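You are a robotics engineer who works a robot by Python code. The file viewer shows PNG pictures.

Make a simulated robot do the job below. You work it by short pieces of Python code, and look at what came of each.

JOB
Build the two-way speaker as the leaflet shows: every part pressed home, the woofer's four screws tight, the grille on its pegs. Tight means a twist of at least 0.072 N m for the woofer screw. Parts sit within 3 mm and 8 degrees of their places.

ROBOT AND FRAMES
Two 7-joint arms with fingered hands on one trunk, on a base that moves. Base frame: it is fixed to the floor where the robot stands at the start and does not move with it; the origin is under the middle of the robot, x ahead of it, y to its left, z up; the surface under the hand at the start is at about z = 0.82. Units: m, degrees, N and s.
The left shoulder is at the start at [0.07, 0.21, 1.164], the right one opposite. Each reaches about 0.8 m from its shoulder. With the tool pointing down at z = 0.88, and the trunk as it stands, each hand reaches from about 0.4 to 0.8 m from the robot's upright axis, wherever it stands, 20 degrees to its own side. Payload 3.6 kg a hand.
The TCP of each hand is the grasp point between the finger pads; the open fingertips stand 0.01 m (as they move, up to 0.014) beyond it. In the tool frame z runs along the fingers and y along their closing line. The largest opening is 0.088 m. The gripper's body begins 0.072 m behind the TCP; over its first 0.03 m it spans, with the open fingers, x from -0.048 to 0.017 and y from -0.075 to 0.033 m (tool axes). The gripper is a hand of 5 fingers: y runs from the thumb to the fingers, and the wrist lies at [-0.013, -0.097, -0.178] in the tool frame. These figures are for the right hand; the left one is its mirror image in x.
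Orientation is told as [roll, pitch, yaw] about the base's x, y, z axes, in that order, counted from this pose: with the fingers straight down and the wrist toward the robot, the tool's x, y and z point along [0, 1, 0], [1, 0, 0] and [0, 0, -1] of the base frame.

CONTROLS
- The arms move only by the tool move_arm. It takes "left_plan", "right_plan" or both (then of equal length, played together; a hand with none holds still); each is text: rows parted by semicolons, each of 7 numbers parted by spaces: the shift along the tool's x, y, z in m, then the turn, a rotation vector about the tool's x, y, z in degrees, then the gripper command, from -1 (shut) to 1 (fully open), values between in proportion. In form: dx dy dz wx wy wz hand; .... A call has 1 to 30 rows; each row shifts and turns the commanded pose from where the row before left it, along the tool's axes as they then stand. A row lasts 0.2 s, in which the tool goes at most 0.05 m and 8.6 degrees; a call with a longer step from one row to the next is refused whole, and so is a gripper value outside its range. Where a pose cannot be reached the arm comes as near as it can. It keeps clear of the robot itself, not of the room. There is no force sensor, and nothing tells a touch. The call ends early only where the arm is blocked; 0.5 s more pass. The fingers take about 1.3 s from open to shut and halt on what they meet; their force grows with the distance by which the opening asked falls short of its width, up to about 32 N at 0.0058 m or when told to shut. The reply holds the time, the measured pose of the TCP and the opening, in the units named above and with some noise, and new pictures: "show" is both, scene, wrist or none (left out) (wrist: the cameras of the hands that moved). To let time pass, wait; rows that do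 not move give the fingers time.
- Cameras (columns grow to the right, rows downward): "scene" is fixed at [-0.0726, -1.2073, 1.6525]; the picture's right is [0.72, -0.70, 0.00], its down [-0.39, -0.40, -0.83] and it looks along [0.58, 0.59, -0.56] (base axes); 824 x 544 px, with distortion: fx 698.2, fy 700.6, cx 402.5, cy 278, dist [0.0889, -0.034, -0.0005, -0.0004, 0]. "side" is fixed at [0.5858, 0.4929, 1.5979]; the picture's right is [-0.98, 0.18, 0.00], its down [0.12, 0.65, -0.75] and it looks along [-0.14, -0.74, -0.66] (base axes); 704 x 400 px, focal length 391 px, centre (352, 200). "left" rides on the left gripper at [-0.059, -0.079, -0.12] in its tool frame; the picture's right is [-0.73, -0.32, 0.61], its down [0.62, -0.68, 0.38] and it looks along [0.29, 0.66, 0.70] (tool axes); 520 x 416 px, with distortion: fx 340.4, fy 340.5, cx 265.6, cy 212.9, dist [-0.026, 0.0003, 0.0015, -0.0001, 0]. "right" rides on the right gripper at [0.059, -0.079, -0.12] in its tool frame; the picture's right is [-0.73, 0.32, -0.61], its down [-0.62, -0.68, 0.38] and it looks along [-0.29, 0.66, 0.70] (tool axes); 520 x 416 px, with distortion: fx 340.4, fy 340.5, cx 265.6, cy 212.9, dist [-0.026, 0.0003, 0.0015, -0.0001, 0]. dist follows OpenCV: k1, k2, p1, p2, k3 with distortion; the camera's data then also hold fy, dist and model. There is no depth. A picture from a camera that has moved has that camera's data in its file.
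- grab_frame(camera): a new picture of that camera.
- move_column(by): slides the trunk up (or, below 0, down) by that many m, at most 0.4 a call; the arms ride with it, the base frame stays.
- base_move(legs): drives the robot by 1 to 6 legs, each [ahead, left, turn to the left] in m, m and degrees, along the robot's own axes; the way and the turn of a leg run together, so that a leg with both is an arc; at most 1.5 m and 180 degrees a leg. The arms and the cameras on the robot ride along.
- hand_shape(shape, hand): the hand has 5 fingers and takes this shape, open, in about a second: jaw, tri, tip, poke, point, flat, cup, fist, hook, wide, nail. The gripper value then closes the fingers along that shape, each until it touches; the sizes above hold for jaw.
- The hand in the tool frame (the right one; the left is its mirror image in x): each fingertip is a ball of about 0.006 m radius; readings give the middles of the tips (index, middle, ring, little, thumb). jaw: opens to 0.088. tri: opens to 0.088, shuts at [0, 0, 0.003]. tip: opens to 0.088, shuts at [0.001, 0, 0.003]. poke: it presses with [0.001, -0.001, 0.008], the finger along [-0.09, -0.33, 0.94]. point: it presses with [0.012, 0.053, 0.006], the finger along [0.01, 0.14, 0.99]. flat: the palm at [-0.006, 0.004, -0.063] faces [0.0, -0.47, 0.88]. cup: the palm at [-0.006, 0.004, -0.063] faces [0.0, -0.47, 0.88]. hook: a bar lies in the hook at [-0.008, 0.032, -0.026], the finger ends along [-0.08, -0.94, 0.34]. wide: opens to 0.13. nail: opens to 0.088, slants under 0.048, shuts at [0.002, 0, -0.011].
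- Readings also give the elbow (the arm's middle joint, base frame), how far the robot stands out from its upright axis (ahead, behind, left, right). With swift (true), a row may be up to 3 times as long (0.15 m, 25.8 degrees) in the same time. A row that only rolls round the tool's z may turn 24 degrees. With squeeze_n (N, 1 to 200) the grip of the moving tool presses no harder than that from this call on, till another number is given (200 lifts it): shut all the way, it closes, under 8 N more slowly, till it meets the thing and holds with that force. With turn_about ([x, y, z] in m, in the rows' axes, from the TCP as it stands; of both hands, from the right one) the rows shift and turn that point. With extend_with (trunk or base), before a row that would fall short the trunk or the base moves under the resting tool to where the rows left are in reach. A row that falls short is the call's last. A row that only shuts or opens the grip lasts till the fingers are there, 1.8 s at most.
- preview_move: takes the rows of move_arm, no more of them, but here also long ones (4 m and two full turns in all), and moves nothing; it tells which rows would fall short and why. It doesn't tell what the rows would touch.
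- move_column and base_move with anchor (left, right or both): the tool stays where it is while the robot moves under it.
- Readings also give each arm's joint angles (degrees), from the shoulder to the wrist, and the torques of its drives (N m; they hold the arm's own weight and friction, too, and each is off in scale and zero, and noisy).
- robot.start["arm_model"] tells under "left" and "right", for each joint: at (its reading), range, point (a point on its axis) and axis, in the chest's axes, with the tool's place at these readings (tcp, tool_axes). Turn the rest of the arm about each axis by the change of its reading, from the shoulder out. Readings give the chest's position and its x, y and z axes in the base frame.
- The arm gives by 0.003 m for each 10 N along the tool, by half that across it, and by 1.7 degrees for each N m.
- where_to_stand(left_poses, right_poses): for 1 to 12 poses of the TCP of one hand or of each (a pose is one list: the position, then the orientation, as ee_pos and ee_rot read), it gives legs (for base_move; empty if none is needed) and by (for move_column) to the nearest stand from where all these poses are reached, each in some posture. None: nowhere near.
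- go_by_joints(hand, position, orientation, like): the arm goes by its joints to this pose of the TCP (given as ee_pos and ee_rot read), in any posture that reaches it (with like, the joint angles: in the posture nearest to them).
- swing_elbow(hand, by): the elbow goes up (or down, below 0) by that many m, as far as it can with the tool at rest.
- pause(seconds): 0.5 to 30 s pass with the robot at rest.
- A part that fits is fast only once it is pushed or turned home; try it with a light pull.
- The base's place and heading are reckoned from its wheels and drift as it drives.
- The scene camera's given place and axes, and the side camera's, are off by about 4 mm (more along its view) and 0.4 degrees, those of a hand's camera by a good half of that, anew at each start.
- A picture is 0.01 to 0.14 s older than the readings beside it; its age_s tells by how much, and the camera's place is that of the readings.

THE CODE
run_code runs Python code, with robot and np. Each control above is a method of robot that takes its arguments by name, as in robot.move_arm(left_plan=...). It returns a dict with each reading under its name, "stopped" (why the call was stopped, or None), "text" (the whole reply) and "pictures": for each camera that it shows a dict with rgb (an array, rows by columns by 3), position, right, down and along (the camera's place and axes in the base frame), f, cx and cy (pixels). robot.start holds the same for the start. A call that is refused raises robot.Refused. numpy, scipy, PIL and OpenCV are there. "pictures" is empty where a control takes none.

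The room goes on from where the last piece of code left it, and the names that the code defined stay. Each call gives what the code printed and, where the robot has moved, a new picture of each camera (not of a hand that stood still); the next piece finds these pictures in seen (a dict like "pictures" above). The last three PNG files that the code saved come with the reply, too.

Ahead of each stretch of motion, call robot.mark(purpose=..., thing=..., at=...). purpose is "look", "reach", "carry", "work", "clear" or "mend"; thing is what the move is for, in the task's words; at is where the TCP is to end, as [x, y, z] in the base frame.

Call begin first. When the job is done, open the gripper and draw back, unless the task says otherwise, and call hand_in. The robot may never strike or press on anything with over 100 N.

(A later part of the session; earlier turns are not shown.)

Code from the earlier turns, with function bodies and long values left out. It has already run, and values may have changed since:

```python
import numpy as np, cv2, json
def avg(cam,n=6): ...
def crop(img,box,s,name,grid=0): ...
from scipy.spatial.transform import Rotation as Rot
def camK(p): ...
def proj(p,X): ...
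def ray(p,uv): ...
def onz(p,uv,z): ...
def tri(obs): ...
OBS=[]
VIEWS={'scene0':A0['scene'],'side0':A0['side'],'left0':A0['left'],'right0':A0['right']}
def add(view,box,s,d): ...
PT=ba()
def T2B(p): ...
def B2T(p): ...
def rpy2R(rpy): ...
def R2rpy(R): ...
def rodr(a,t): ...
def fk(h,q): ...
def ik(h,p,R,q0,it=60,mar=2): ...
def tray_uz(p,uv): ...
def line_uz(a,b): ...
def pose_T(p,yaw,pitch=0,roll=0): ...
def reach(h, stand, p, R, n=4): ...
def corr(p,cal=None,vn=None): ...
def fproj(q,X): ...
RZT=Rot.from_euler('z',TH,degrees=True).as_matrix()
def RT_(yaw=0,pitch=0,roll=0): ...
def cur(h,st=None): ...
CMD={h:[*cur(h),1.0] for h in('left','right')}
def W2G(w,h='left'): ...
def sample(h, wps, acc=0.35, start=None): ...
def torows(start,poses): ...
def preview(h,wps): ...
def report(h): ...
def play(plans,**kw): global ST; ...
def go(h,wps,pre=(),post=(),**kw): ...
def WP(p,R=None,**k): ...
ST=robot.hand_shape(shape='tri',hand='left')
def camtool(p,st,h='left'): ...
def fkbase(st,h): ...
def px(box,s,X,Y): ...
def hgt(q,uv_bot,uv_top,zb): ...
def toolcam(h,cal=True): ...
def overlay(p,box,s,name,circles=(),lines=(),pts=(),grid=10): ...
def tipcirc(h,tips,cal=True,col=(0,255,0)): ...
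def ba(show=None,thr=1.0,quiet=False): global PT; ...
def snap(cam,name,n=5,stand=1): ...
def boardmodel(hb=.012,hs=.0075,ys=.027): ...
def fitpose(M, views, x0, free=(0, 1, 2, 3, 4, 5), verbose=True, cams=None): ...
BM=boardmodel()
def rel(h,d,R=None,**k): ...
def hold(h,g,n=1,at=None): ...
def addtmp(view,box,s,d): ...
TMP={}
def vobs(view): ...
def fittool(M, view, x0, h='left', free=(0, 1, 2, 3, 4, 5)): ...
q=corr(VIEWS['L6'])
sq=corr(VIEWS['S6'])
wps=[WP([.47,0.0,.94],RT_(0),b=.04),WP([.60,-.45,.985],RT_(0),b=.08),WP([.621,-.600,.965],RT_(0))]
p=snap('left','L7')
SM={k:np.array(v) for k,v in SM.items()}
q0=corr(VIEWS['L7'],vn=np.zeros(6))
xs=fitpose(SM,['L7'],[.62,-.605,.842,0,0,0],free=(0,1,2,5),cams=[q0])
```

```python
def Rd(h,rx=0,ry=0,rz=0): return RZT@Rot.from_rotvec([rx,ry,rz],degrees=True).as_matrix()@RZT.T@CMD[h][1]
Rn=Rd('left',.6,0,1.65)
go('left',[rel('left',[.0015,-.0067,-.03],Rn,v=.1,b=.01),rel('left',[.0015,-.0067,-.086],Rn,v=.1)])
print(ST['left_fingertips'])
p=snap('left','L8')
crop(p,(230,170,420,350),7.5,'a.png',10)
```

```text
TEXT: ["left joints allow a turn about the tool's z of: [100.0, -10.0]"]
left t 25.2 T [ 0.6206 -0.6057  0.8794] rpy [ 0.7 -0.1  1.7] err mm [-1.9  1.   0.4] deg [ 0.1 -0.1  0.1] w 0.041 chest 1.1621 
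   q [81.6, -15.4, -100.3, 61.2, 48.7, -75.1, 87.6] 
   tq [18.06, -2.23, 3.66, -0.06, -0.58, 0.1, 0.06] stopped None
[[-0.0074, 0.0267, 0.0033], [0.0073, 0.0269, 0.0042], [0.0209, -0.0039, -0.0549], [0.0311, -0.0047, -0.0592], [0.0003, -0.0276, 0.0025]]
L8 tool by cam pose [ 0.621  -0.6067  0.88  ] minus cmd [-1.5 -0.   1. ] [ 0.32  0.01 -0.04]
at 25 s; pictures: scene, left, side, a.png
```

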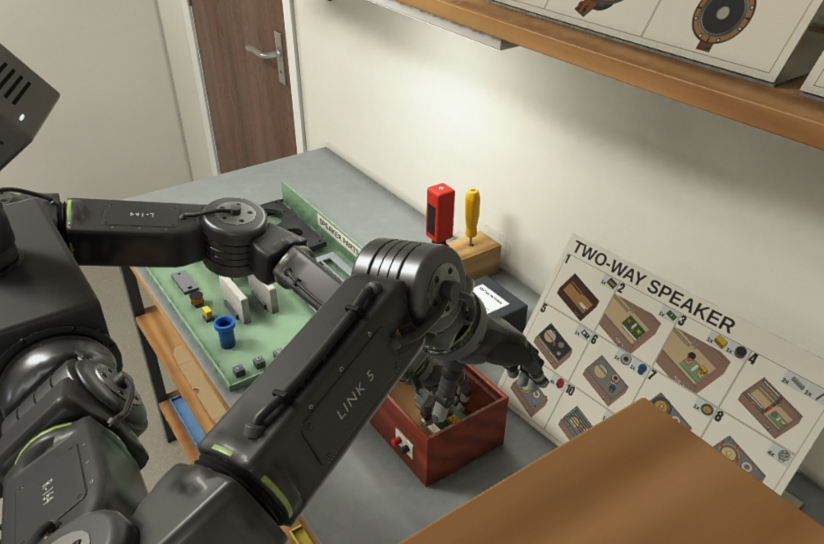

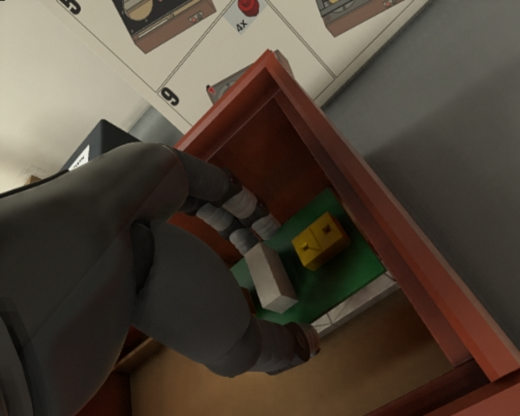

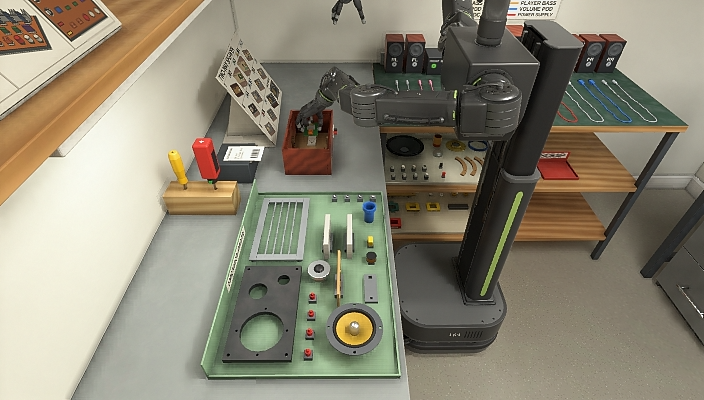

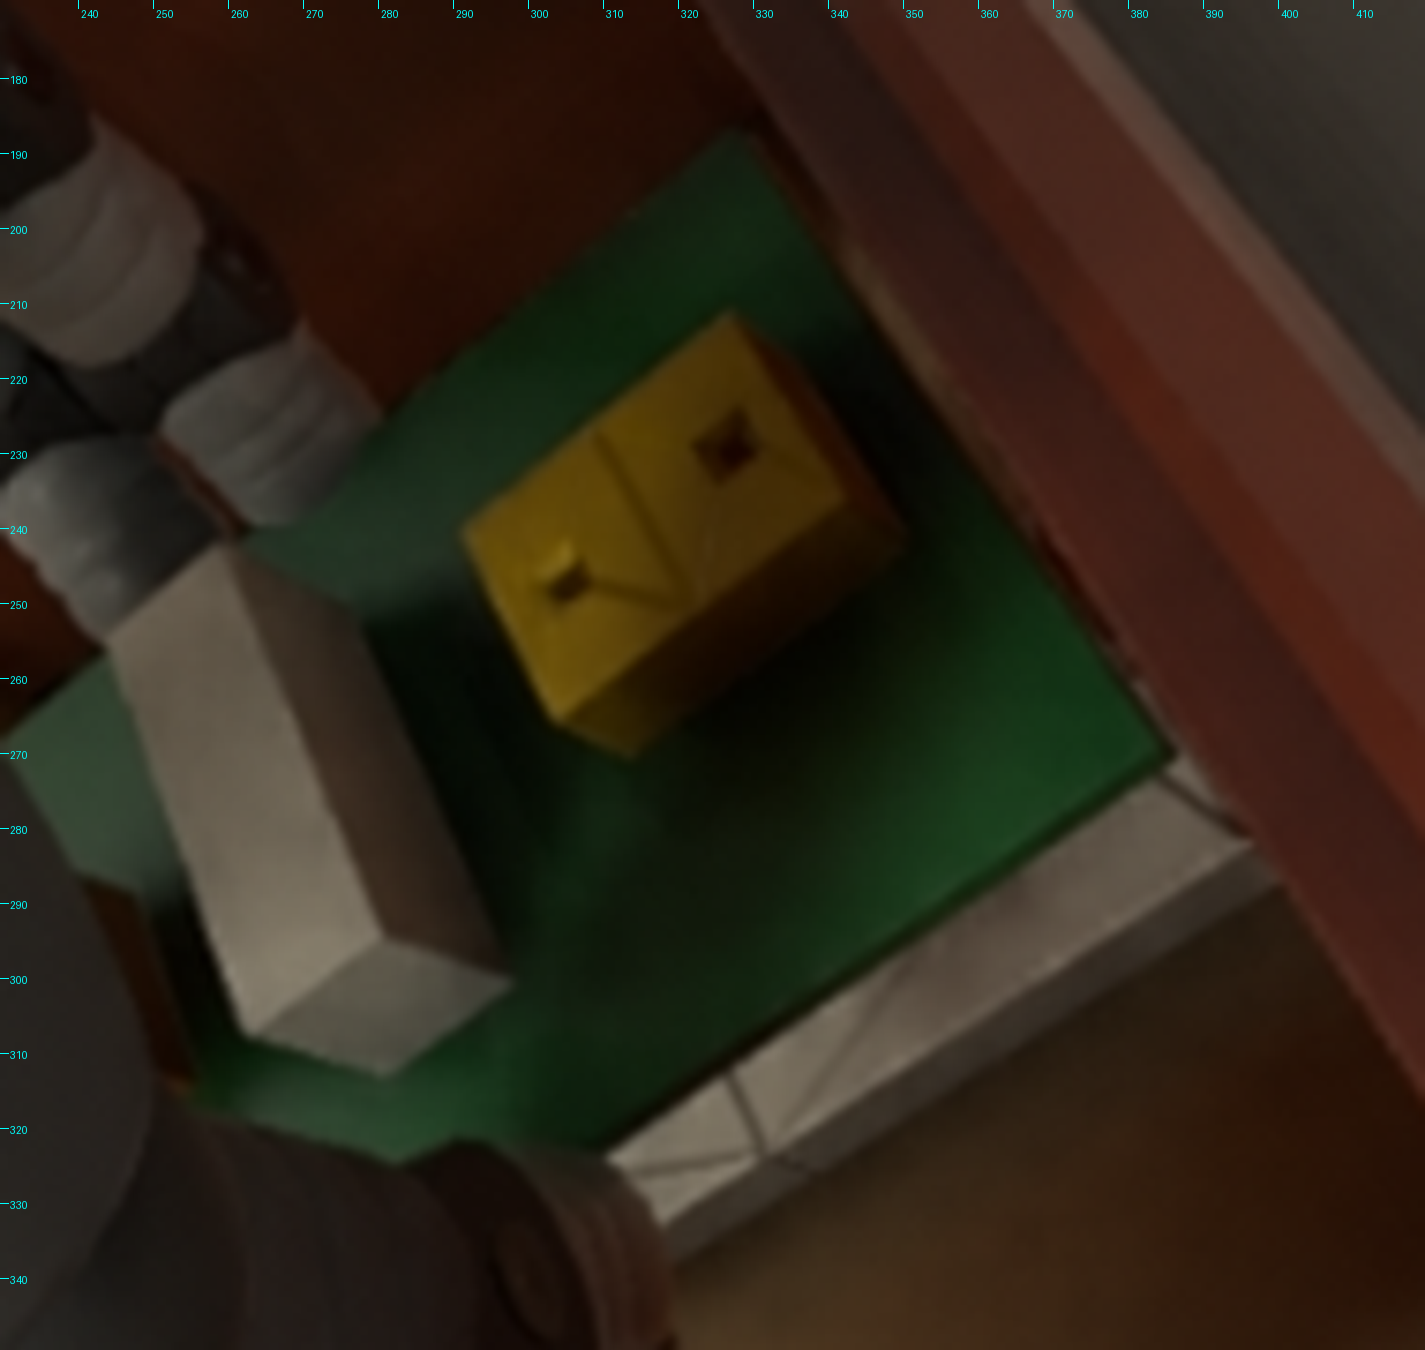

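```python
addtmp('L8',(230,170),7.5,dict(xo_pm=(738,122),xo_mm=(1162,745),yh_m=(727,443),yh_p=(563,574),ys_pm=(731,307),ys_pp=(460,531),ys_mp=(555,721),ys_mm=(846,497),wbb_mm=(514,984),wbb_mp=(383,1078),wb_mm=(384,936),wb_mp=(246,1034),wb_pm=(220,541),wb_pp=(105,637)))
add('L8',(230,170),7.5,dict(so_mm=(1254,843),so_mc=(764,1156)))
add('L8',(0,0),1,dict(c_pm=(269.5,48.5)))
OBS[:]=[o for o in OBS if not(o[0]=='c_pm' and o[1]=='L8')]
xb=fittool(BM,'L8',[0,0,-.002,0,0,0])
q0=corr(VIEWS['L8'],vn=np.zeros(6))
tool=B2T(VIEWS['L8']['tool'][0])
for z in (.8411,.8421,.8431):
    xs8=fitpose(SM,['L8'],[.62,-.605,z,0,0,0.2],free=(0,1),cams=[q0],verbose=False); print(z,xs8[:3]-tool)
xs8=fitpose(SM,['L8'],[.62,-.605,z,0,0,0.2],free=(0,1,2),cams=[q0]); print(xs8[:3]-tool)
def enh(p,gam=.6):
    a=p['rgb'] if isinstance(p,dict) else p
    return (255*(a/255.)**gam).astype(np.uint8)
def boxedges(c,half,R=np.eye(3)):
    c=np.array(c,float);E=[]
    import itertools
    for s in itertools.product((-1,1),repeat=3):
        for k in range(3):
            if s[k]<0:
                t=list(s);t[k]=1;E.append(np.array([c+R@(np.array(s)*half),c+R@(np.array(t)*half)]))
    return E
def PL(q,E,col): return [(fproj(q,T2B(np.linspace(e[0],e[1],6))),col) for e in E]
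Rb=Rot.from_rotvec(xb[3:],degrees=True).as_matrix(); cb=tool+xb[:3]
E=boxedges(cb+Rb@[0,0,.006],np.array([.014,.005,.006]),Rb)+boxedges(cb+Rb@[0,0,-.0008],np.array([.024,.042,.0008]),Rb)+boxedges(cb+Rb@[0,-.027,.00375],np.array([.007,.01,.00375]),Rb)
overlay(enh(VIEWS['L8']),(230,170,420,350),7.5,'a.png',lines=PL(q0,E,(0,255,255))+PL(q0,boxedges(xs[:3]-[0,0,.005],np.array([.014,.038,.005])),(255,0,255)))
```

```text
['L8'] pose [-0.0005 -0.     -0.0019] [-0.13  0.98  1.38] rms 0.33 sd [0.17 0.13 0.23 0.36 0.33 0.2 ] []
0.8411 [-0.0019  0.0006 -0.0389]
0.8421 [-0.0023  0.0003 -0.0379]
0.8431 [-0.0026  0.     -0.0369]
['L8'] pose [ 0.6191 -0.6062  0.8412] [0.  0.  0.2] rms 0.16 sd [0.36 0.26 0.9 ] []
[-0.0019  0.0006 -0.0388]
at 25 s; pictures: a.png
```

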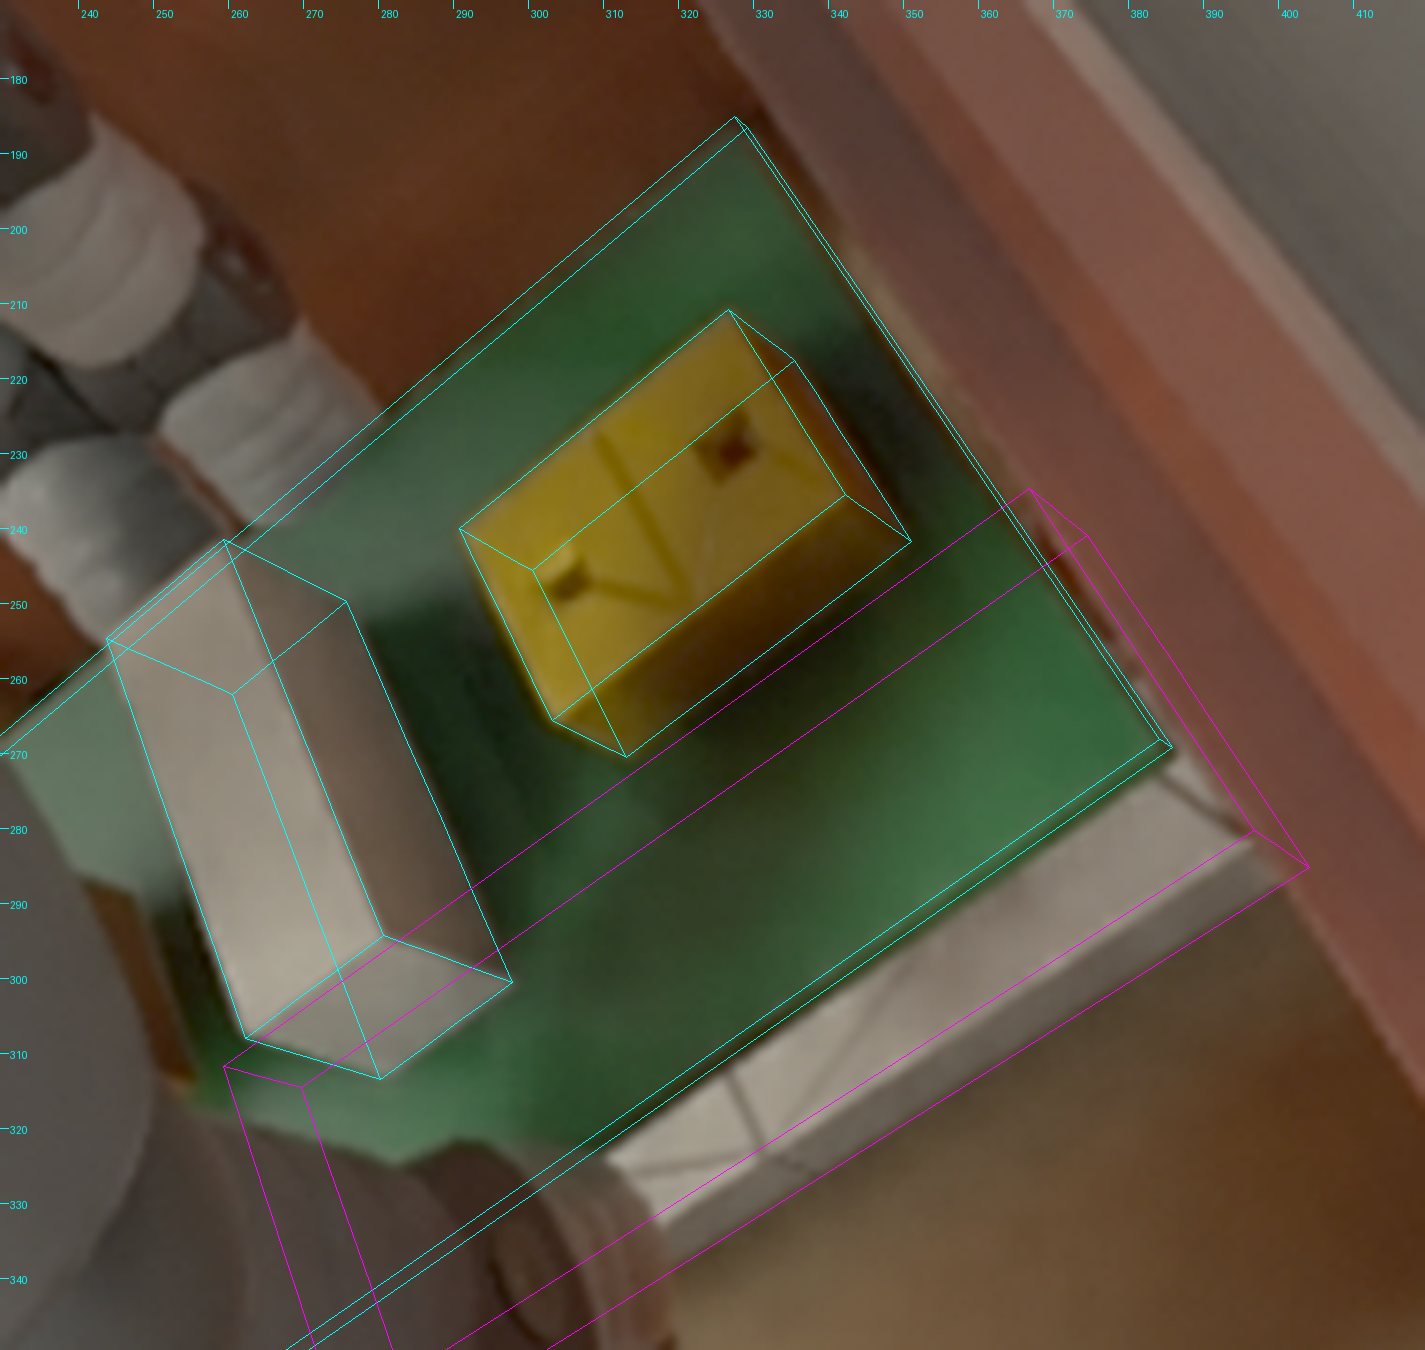

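```python
Rn=Rd('left',.2,-.3,-1.0)
go('left',[rel('left',[-.0015,.0004,-.012],Rn,v=.04,b=.004),rel('left',[-.0015,.0004,-.024],Rn,v=.04)])
print(ST['left_fingertips'])
p=snap('left','L9')
def showboard(view,xb,box=(230,170,420,350),s=7.5,name='a.png',extra=[]):
    q0=corr(VIEWS[view],vn=np.zeros(6)); tool=B2T(VIEWS[view]['tool'][0])
    Rb=Rot.from_rotvec(xb[3:],degrees=True).as_matrix(); cb=tool+xb[:3]
    E=boxedges(cb+Rb@[0,0,.006],np.array([.014,.005,.006]),Rb)+boxedges(cb+Rb@[0,0,-.0008],np.array([.024,.042,.0008]),Rb)+boxedges(cb+Rb@[0,-.027,.00375],np.array([.007,.01,.00375]),Rb)
    overlay(enh(VIEWS[view]),box,s,name,lines=PL(q0,E,(0,255,255))+PL(q0,extra,(255,0,255)))
xb2=xb.copy(); xb2[3:]+=[.2,-.3,-1.0]
showboard('L9',xb2)
```

```text
TEXT: ["left joints allow a turn about the tool's z of: [100.0, -10.0]"]
left t 26.6 T [ 0.6196 -0.6052  0.8568] rpy [ 0.9 -0.5  0.6] err mm [-1.4  1.1  1.8] deg [ 0.1 -0.2 -0. ] w 0.041 chest 1.1649 
   q [76.5, -15.3, -98.7, 60.1, 42.7, -74.5, 86.3] 
   tq [18.0, -3.17, 3.82, 0.32, -0.51, 0.11, 0.07] stopped None
[[-0.0074, 0.0267, 0.0033], [0.0073, 0.0269, 0.0042], [0.0209, -0.0039, -0.0549], [0.0311, -0.0047, -0.0592], [0.0003, -0.0276, 0.0025]]
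L9 tool by cam pose [ 0.6188 -0.6063  0.8568] minus cmd [-2.2  0.   1.8] [ 0.29 -0.14 -0.06]
at 27 s; pictures: scene, left, side, a.png
```

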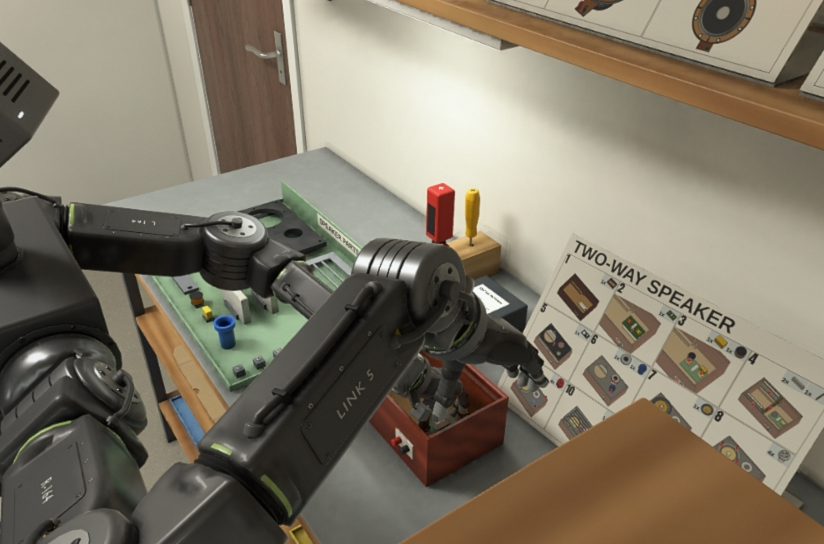

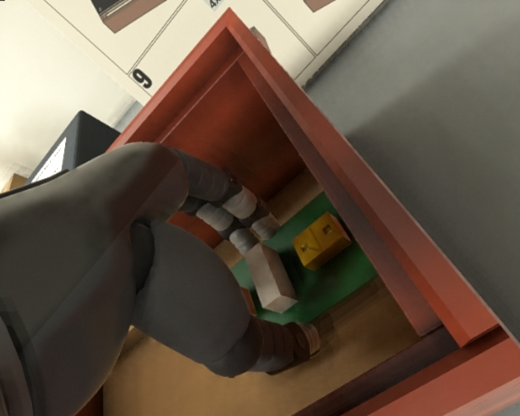

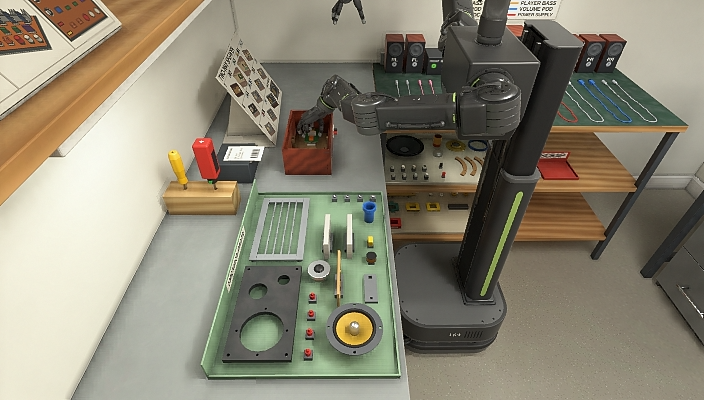

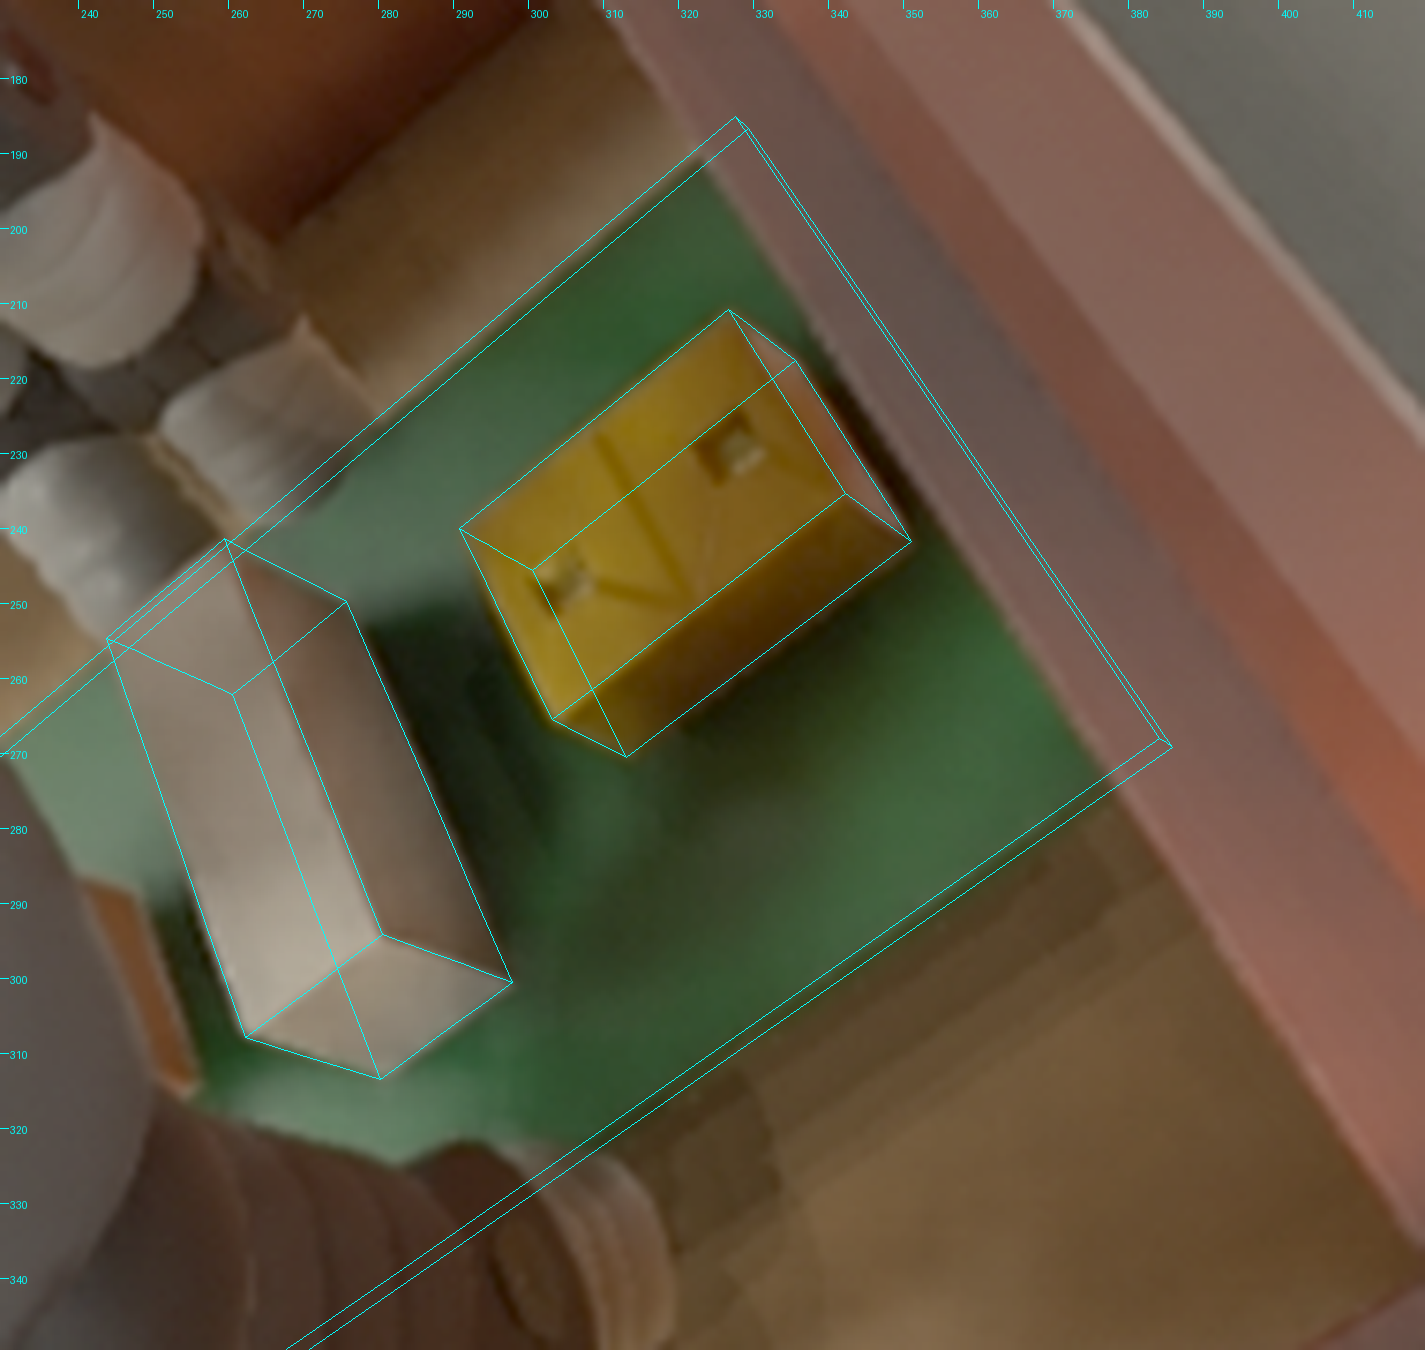

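```python
go('left',[rel('left',[.0005,0,-.003],v=.02,b=.001),rel('left',[.0005,0,-.012],v=.015)])
print(ST['left_fingertips'])
p=snap('left','L10')
showboard('L10',xb2)
```

```text
TEXT: ["left joints allow a turn about the tool's z of: [100.0, -10.0]"]
left t 28.1 T [ 0.6176 -0.6047  0.8425] rpy [ 0.9 -0.3  0.6] err mm [-3.9  1.6 -0.5] deg [ 0.1  0.  -0. ] w 0.0364 chest 1.1651 
   q [73.1, -15.4, -96.4, 58.9, 38.9, -74.7, 84.9] 
   tq [18.83, -1.96, 3.88, 0.33, -1.05, 0.28, 0.21] stopped None
[[-0.0065, 0.0235, 0.0033], [0.0068, 0.022, 0.0032], [0.0209, -0.0039, -0.0549], [0.0311, -0.0047, -0.0592], [-0.0005, -0.0254, 0.0035]]
L10 tool by cam pose [ 0.6173 -0.606   0.8432] minus cmd [-4.2  0.3  0.2] [ 0.25  0.07 -0.06]
at 28 s; pictures: scene, left, side, a.png
```

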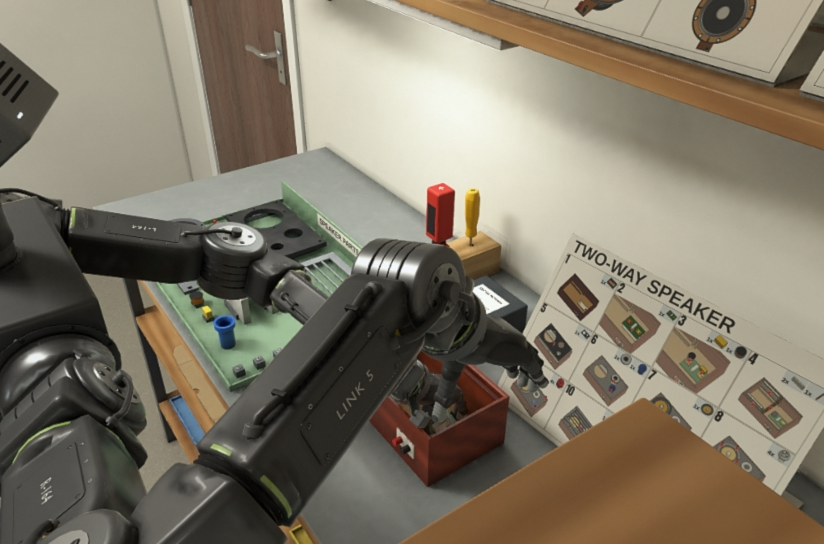

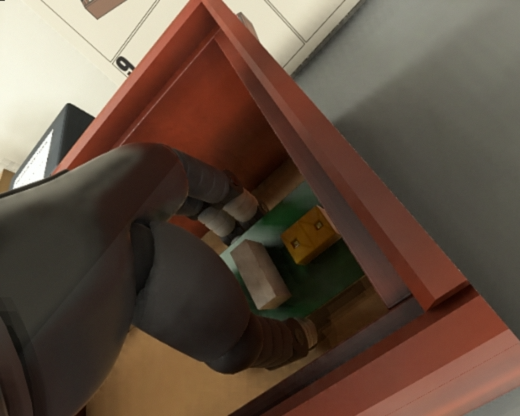

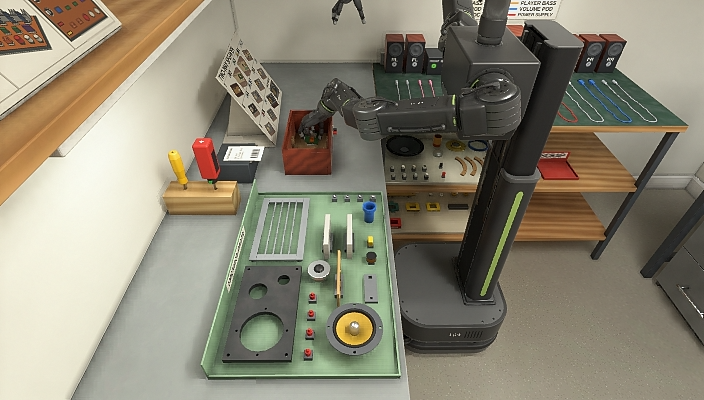

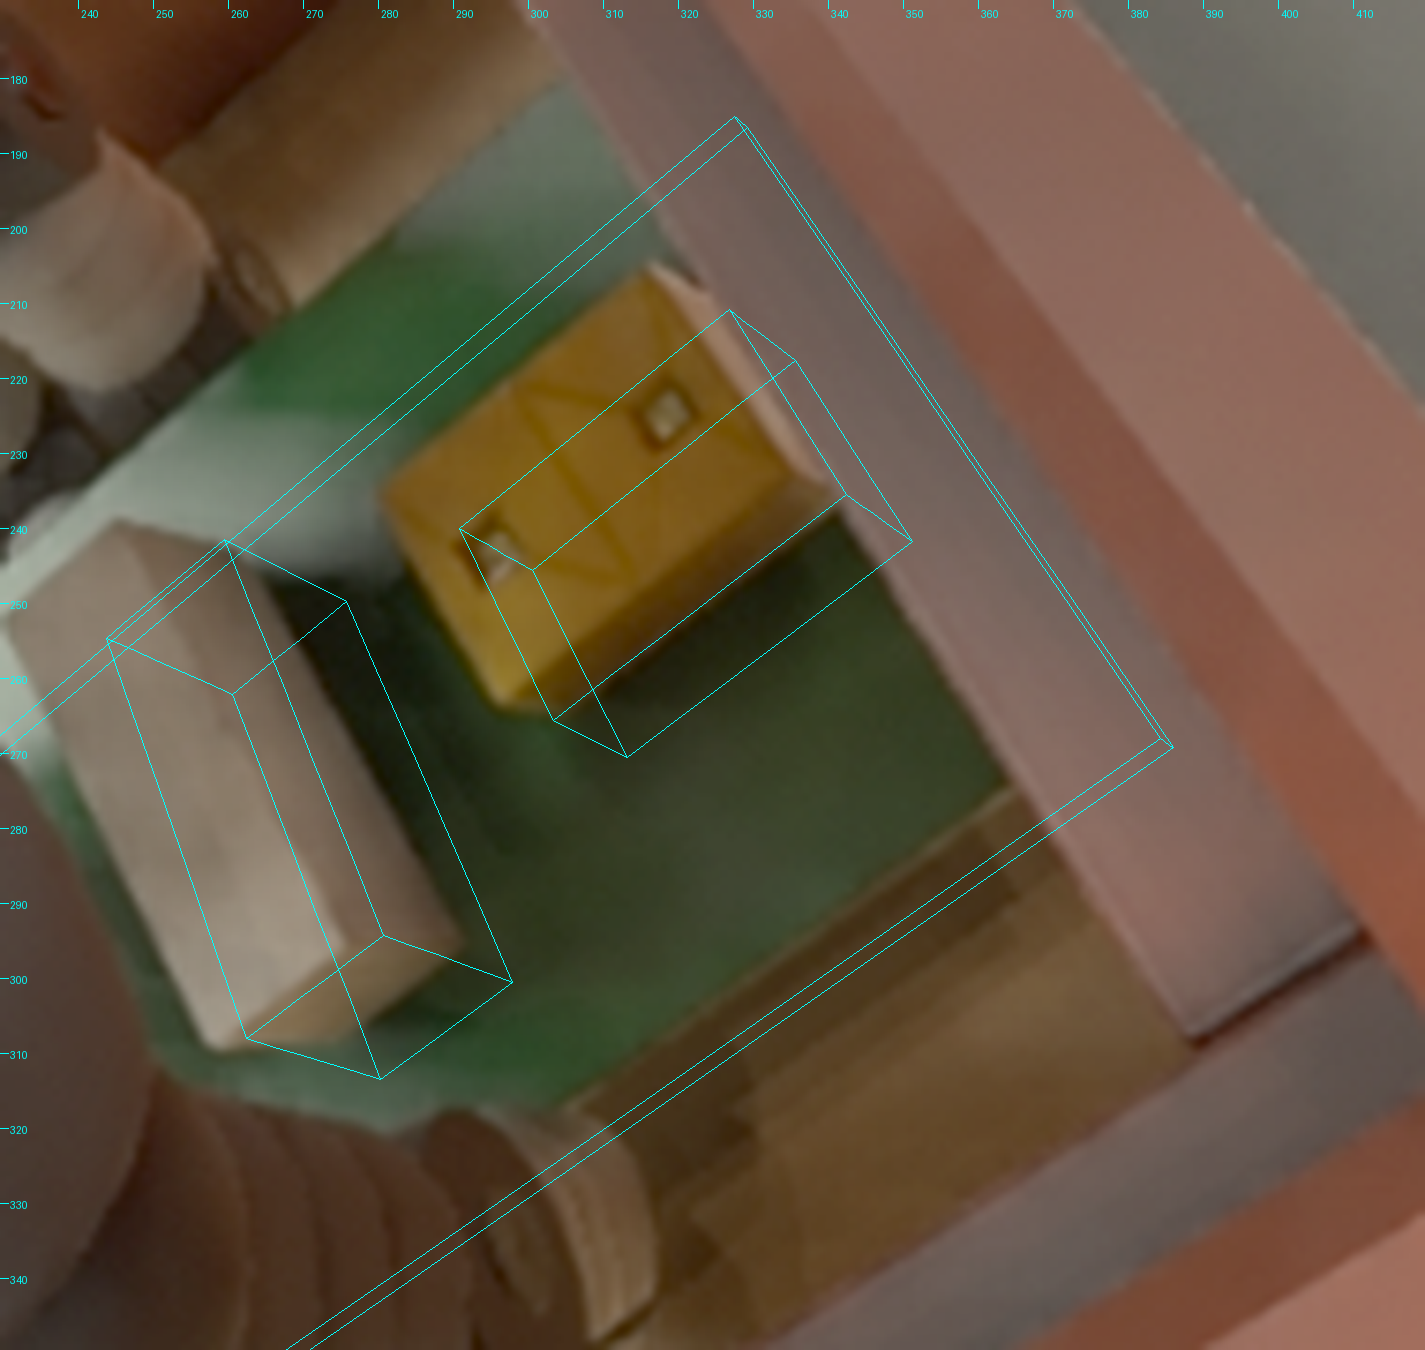

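```python
addtmp('L10',(230,170),7.5,dict(yh_m=(666,413),yh_p=(492,549),ys_pm=(650,263),ys_pp=(376,492),ys_mp=(500,711),ys_mm=(796,473),wbb_mm=(466,952),wbb_mp=(335,1044),wb_mm=(345,947),wb_mp=(212,1052),wb_pm=(120,516),wb_pp=(0,620)))
q0=corr(VIEWS['L10'],vn=np.zeros(6))
x=fitpose(BM,['L10'],[.62,-.606,.85,0,0,0],cams=[q0])
xb3=x.copy(); xb3[:3]-=B2T(VIEWS['L10']['tool'][0])
showboard('L10',xb3,box=(200,150,420,370),s=6)
R=Rot.from_rotvec(x[3:],degrees=True).as_matrix()
for d in (.002,.008,.010): print(d,x[:3]+R@[0,.03,-d],x[:3]+R@[0,-.03,-d])
```

```text
['L10'] pose [ 0.6178 -0.6061  0.8481] [ -1.18 -12.76  -0.14] rms 0.3 sd [0.19 0.18 0.24 0.45 0.42 0.27] []
0.002 [ 0.6184 -0.5761  0.8456] [ 0.6181 -0.6361  0.8468]
0.008 [ 0.6197 -0.5762  0.8397] [ 0.6195 -0.6362  0.8409]
0.01 [ 0.6202 -0.5763  0.8378] [ 0.6199 -0.6363  0.839 ]
at 28 s; pictures: a.png
```

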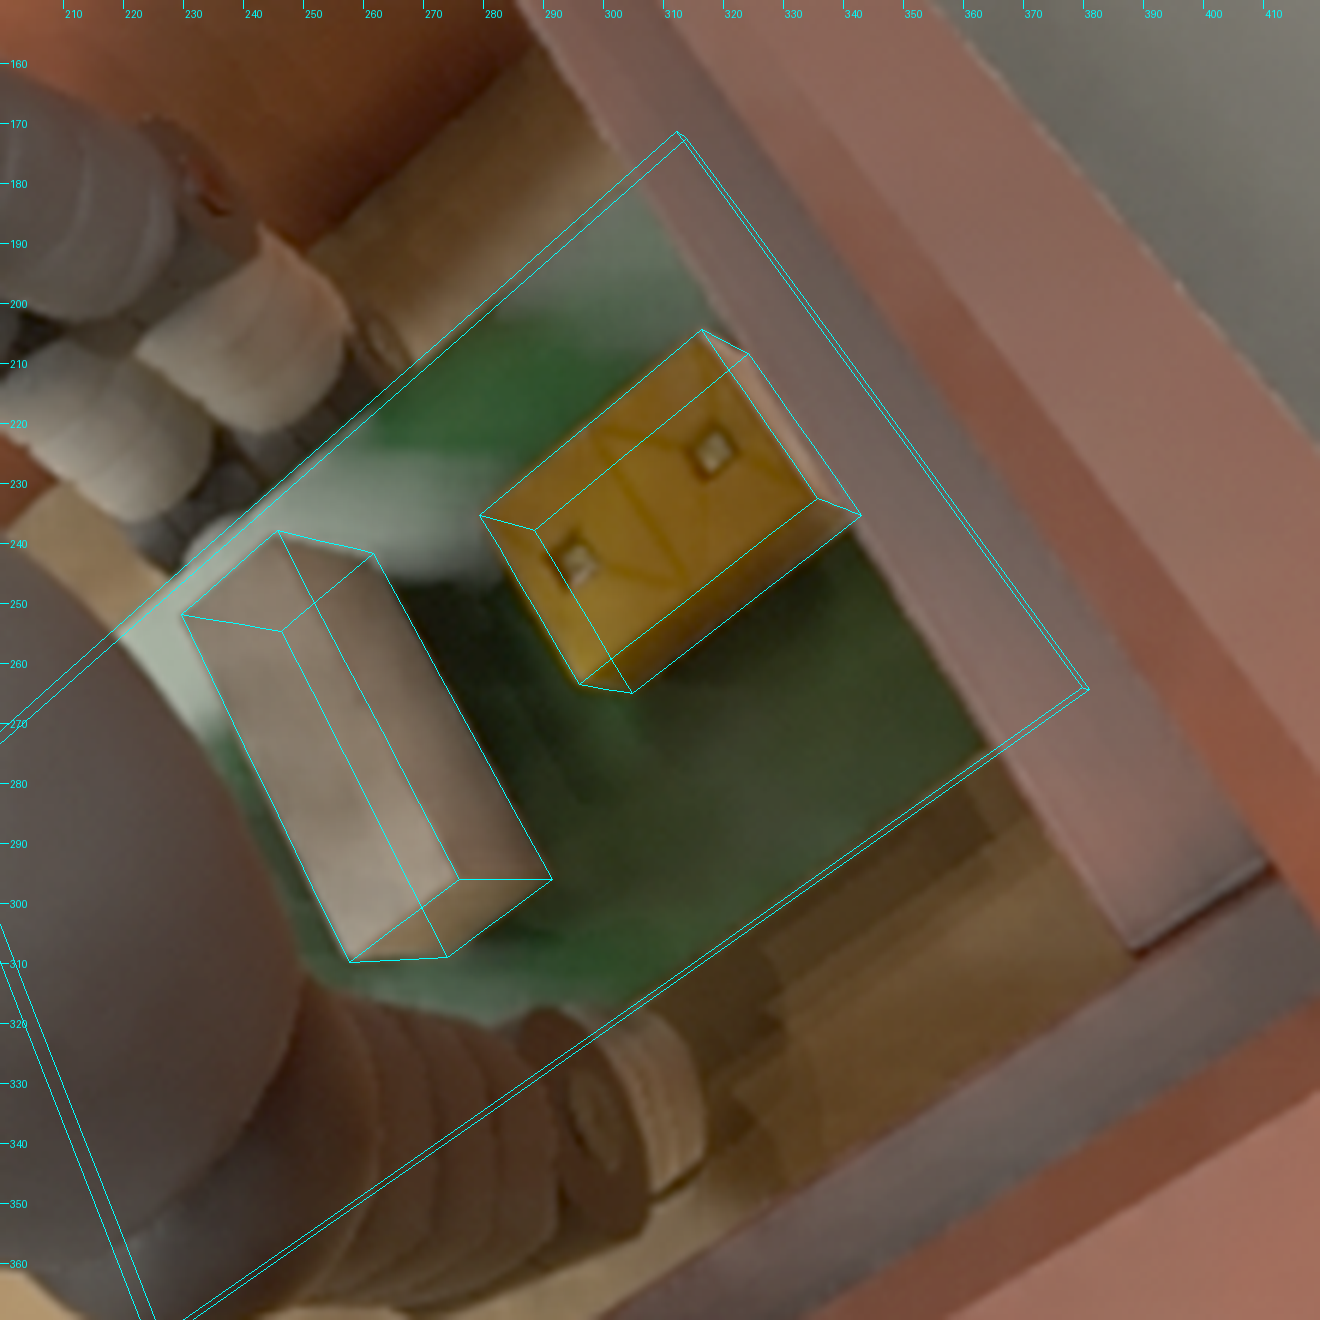

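```python
robot.mark(purpose='work',thing='crossover board (press it home)',at=T2B([.619,-.603,.865]).round(3).tolist())
g1=W2G(.06)
pre=hold('left',g1,1)
st=[CMD['left'][0],CMD['left'][1],g1]
Rn=RT_(0)
ps=sample('left',[rel('left',[.0,.003,.034],Rn,v=.08)],start=st)
play({'left':pre+ps+hold('left',-1,1,ps[-1])},squeeze_n=30)
print(ST['left_fingertips'])
p=snap('left','L11')
crop(enh(p),(230,170,420,370),7,'a.png',10)
```

```text
TEXT: ["left joints allow a turn about the tool's z of: [100.0, -20.0]"]
left t 33.1 T [ 0.6196 -0.6011  0.8772] rpy [ 0.1  0.3 -0.1] err mm [-1.9  2.2  0.2] deg [ 0.1  0.3 -0.1] w 0.0001 chest 1.1638 
   q [76.0, -13.0, -93.1, 63.7, 40.8, -77.8, 83.4] 
   tq [18.26, -2.48, 3.8, 0.68, -0.44, 0.06, 0.1] stopped None
[[-0.0066, 0.0015, 0.0027], [0.0078, -0.0006, 0.0017], [0.021, -0.0053, -0.0477], [0.03, -0.0077, -0.0532], [0.0002, -0.0018, 0.0013]]
L11 tool by cam pose [ 0.6192 -0.603   0.878 ] minus cmd [-2.3  0.3  1. ] [ 0.38  0.2  -0.03]
at 33 s; pictures: scene, left, side, a.png
```

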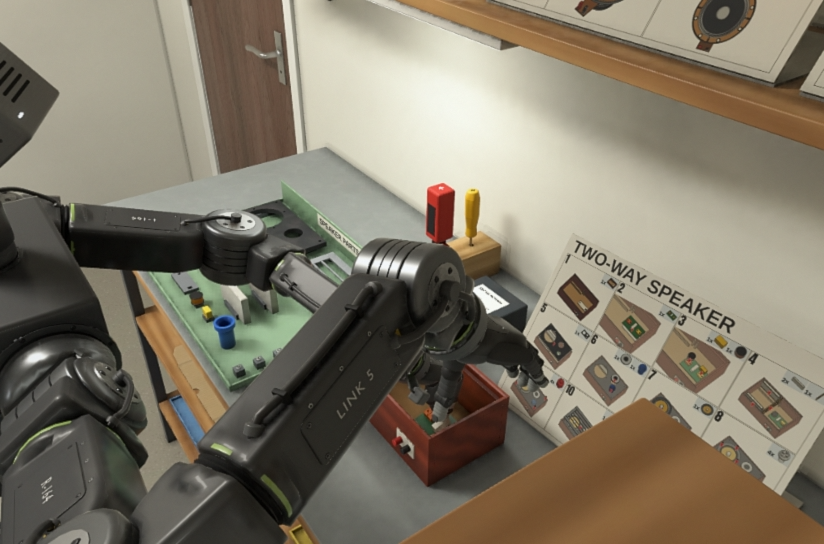

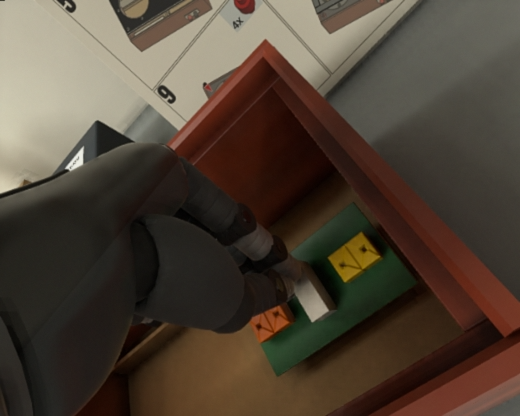

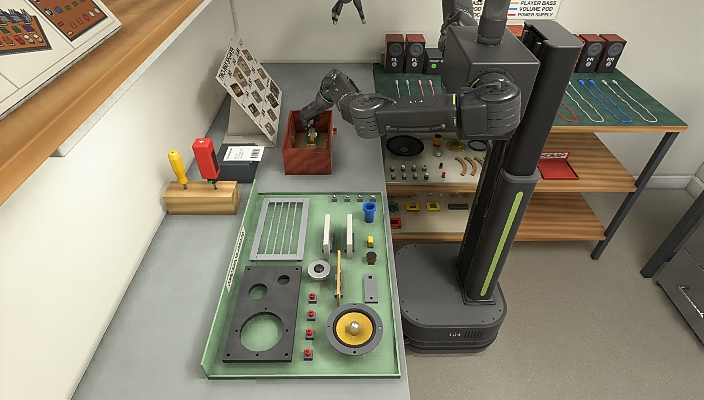

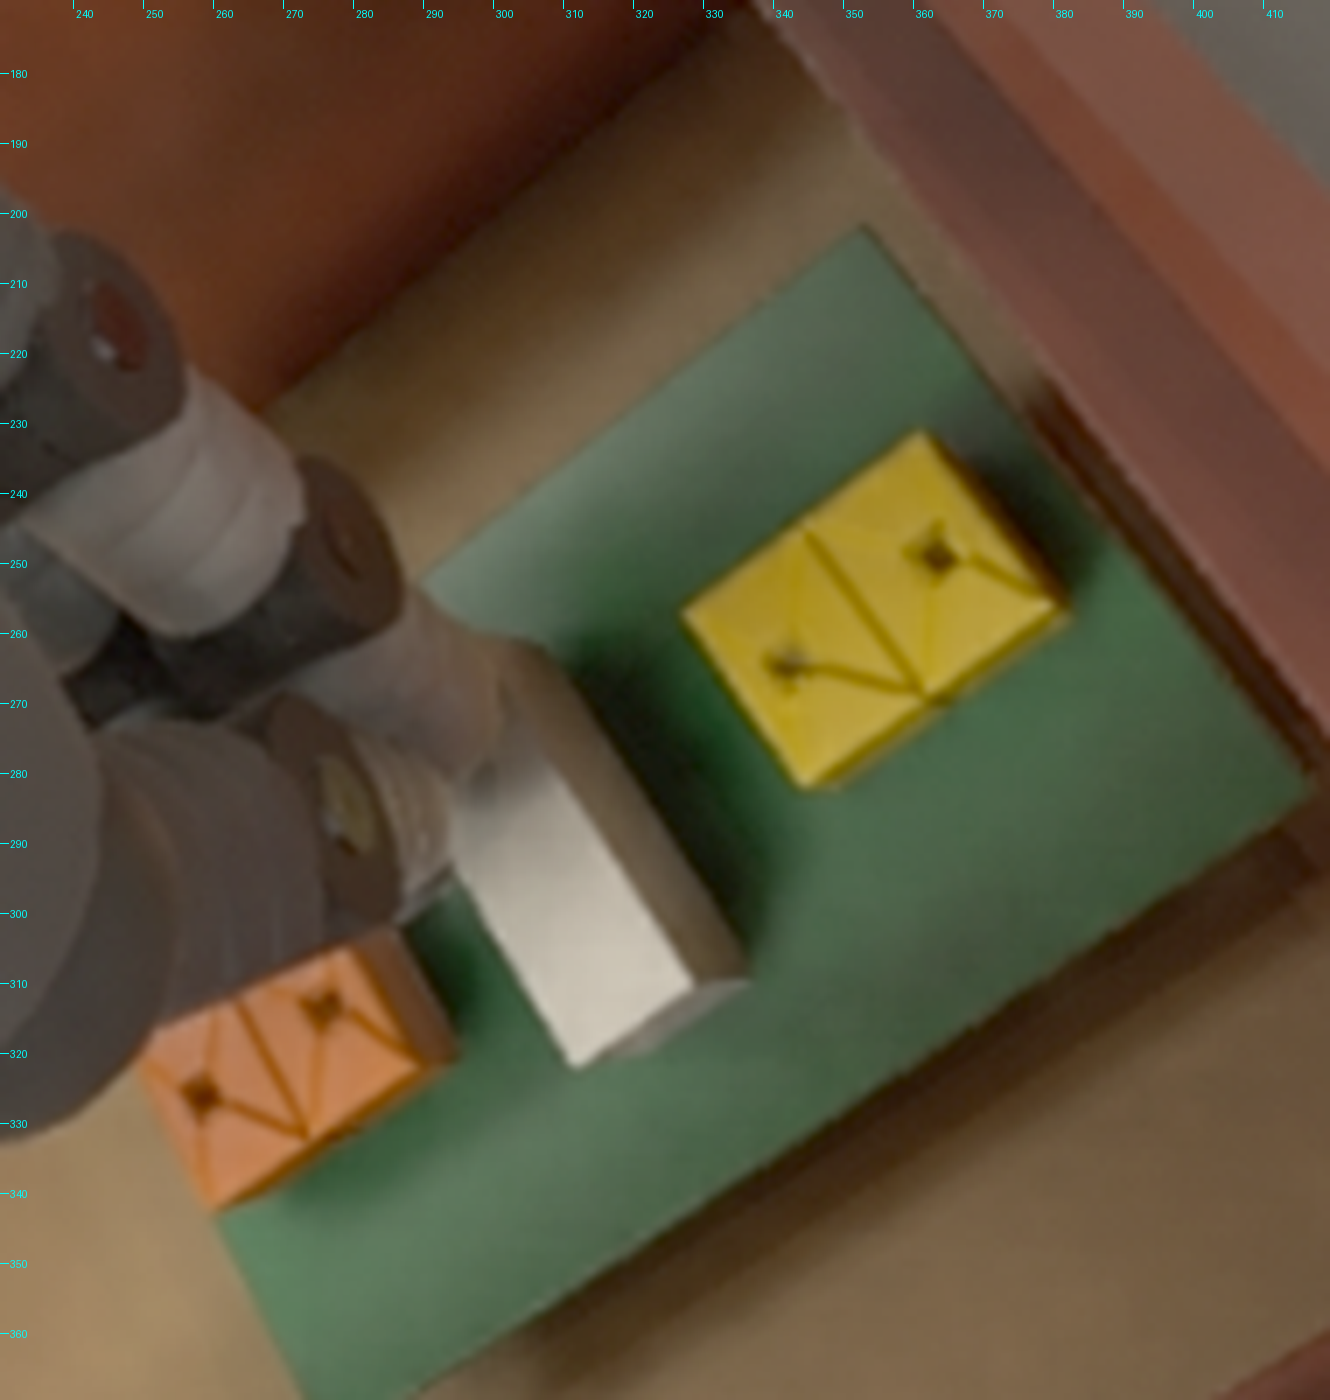

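```python
addtmp('L11',(230,170),7,dict(xo_pm=(862,224),xo_mm=(1314,787),yh_m=(935,554),yh_p=(788,663),oh_m=(320,1008),oh_p=(201,1094),ys_pm=(921,428),ys_pp=(680,612),ys_mp=(803,789),ys_mm=(1057,603),wbb_mm=(755,984),wb_mm=(695,986),wb_mp=(573,1070),os_mm=(425,1069),os_mp=(212,1210)))
q0=corr(VIEWS['L11'],vn=np.zeros(6))
x=fitpose(BM,['L11'],[.62,-.606,.85,0,-10,0],cams=[q0])
R=Rot.from_rotvec(x[3:],degrees=True).as_matrix()
for d in (.002,.006,.008,.010): print(d,x[:3]+R@[0,.03,-d],x[:3]+R@[0,-.03,-d])
print('block top',x[:3]+R@[0,0,.012],x[:3]+R@[.014,0,.012], 'far edge',x[:3]+R@[.024,0,0],'near',x[:3]+R@[-.024,0,0], x[:3]+R@[-.014,0,-.0016])
```

```text
['L11'] pose [ 0.6184 -0.6059  0.8491] [  0.43 -14.15   0.45] rms 0.48 sd [0.25 0.2  0.47 0.58 0.88 0.26] [('wbb_mm', [0.2, -0.9]), ('os_mm', [-1.4, -0.4])]
0.002 [ 0.6186 -0.5759  0.8473] [ 0.6192 -0.6359  0.847 ]
0.006 [ 0.6196 -0.5758  0.8435] [ 0.6201 -0.6358  0.8431]
0.008 [ 0.6201 -0.5758  0.8415] [ 0.6206 -0.6358  0.8411]
0.01 [ 0.6206 -0.5758  0.8396] [ 0.6211 -0.6358  0.8392]
block top [ 0.6155 -0.606   0.8607] [ 0.6291 -0.6059  0.8642] far edge [ 0.6417 -0.6057  0.855 ] near [ 0.5951 -0.6061  0.8432] [ 0.6052 -0.606   0.8441]
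at 33 s; pictures: none, as the robot has not moved
```

```python
go('left',[rel('left',[.0003,0,-.006],v=.03,b=.001),rel('left',[.0003,0,-.020],v=.015)])
print(ST['left_fingertips'])
p=snap('left','L12')
crop(enh(p),(220,160,410,360),7,'a.png',10)
```

```text
TEXT: ["left joints allow a turn about the tool's z of: [100.0, -20.0]"]
left t 35.0 T [ 0.6186 -0.6021  0.8685] rpy [-0.3 -0.3 -0.1] err mm [-3.2  1.2 11.5] deg [-0.3 -0.3 -0.1] w 0.0001 chest 1.165 
   q [74.7, -13.6, -93.4, 61.8, 39.5, -76.1, 83.2] 
   tq [2.26, -0.13, -1.9, -0.25, 1.86, -0.38, -0.16] stopped None
[[-0.0053, -0.0037, 0.0], [0.0076, 0.0001, 0.0026], [0.021, -0.0037, -0.0554], [0.0311, -0.0037, -0.0596], [-0.0001, 0.0019, -0.0008]]
L12 tool by cam pose [ 0.6178 -0.6043  0.8691] minus cmd [-4.  -1.  12.1] [-0.07 -0.28 -0.07]
at 35 s; pictures: scene, left, side, a.png
```

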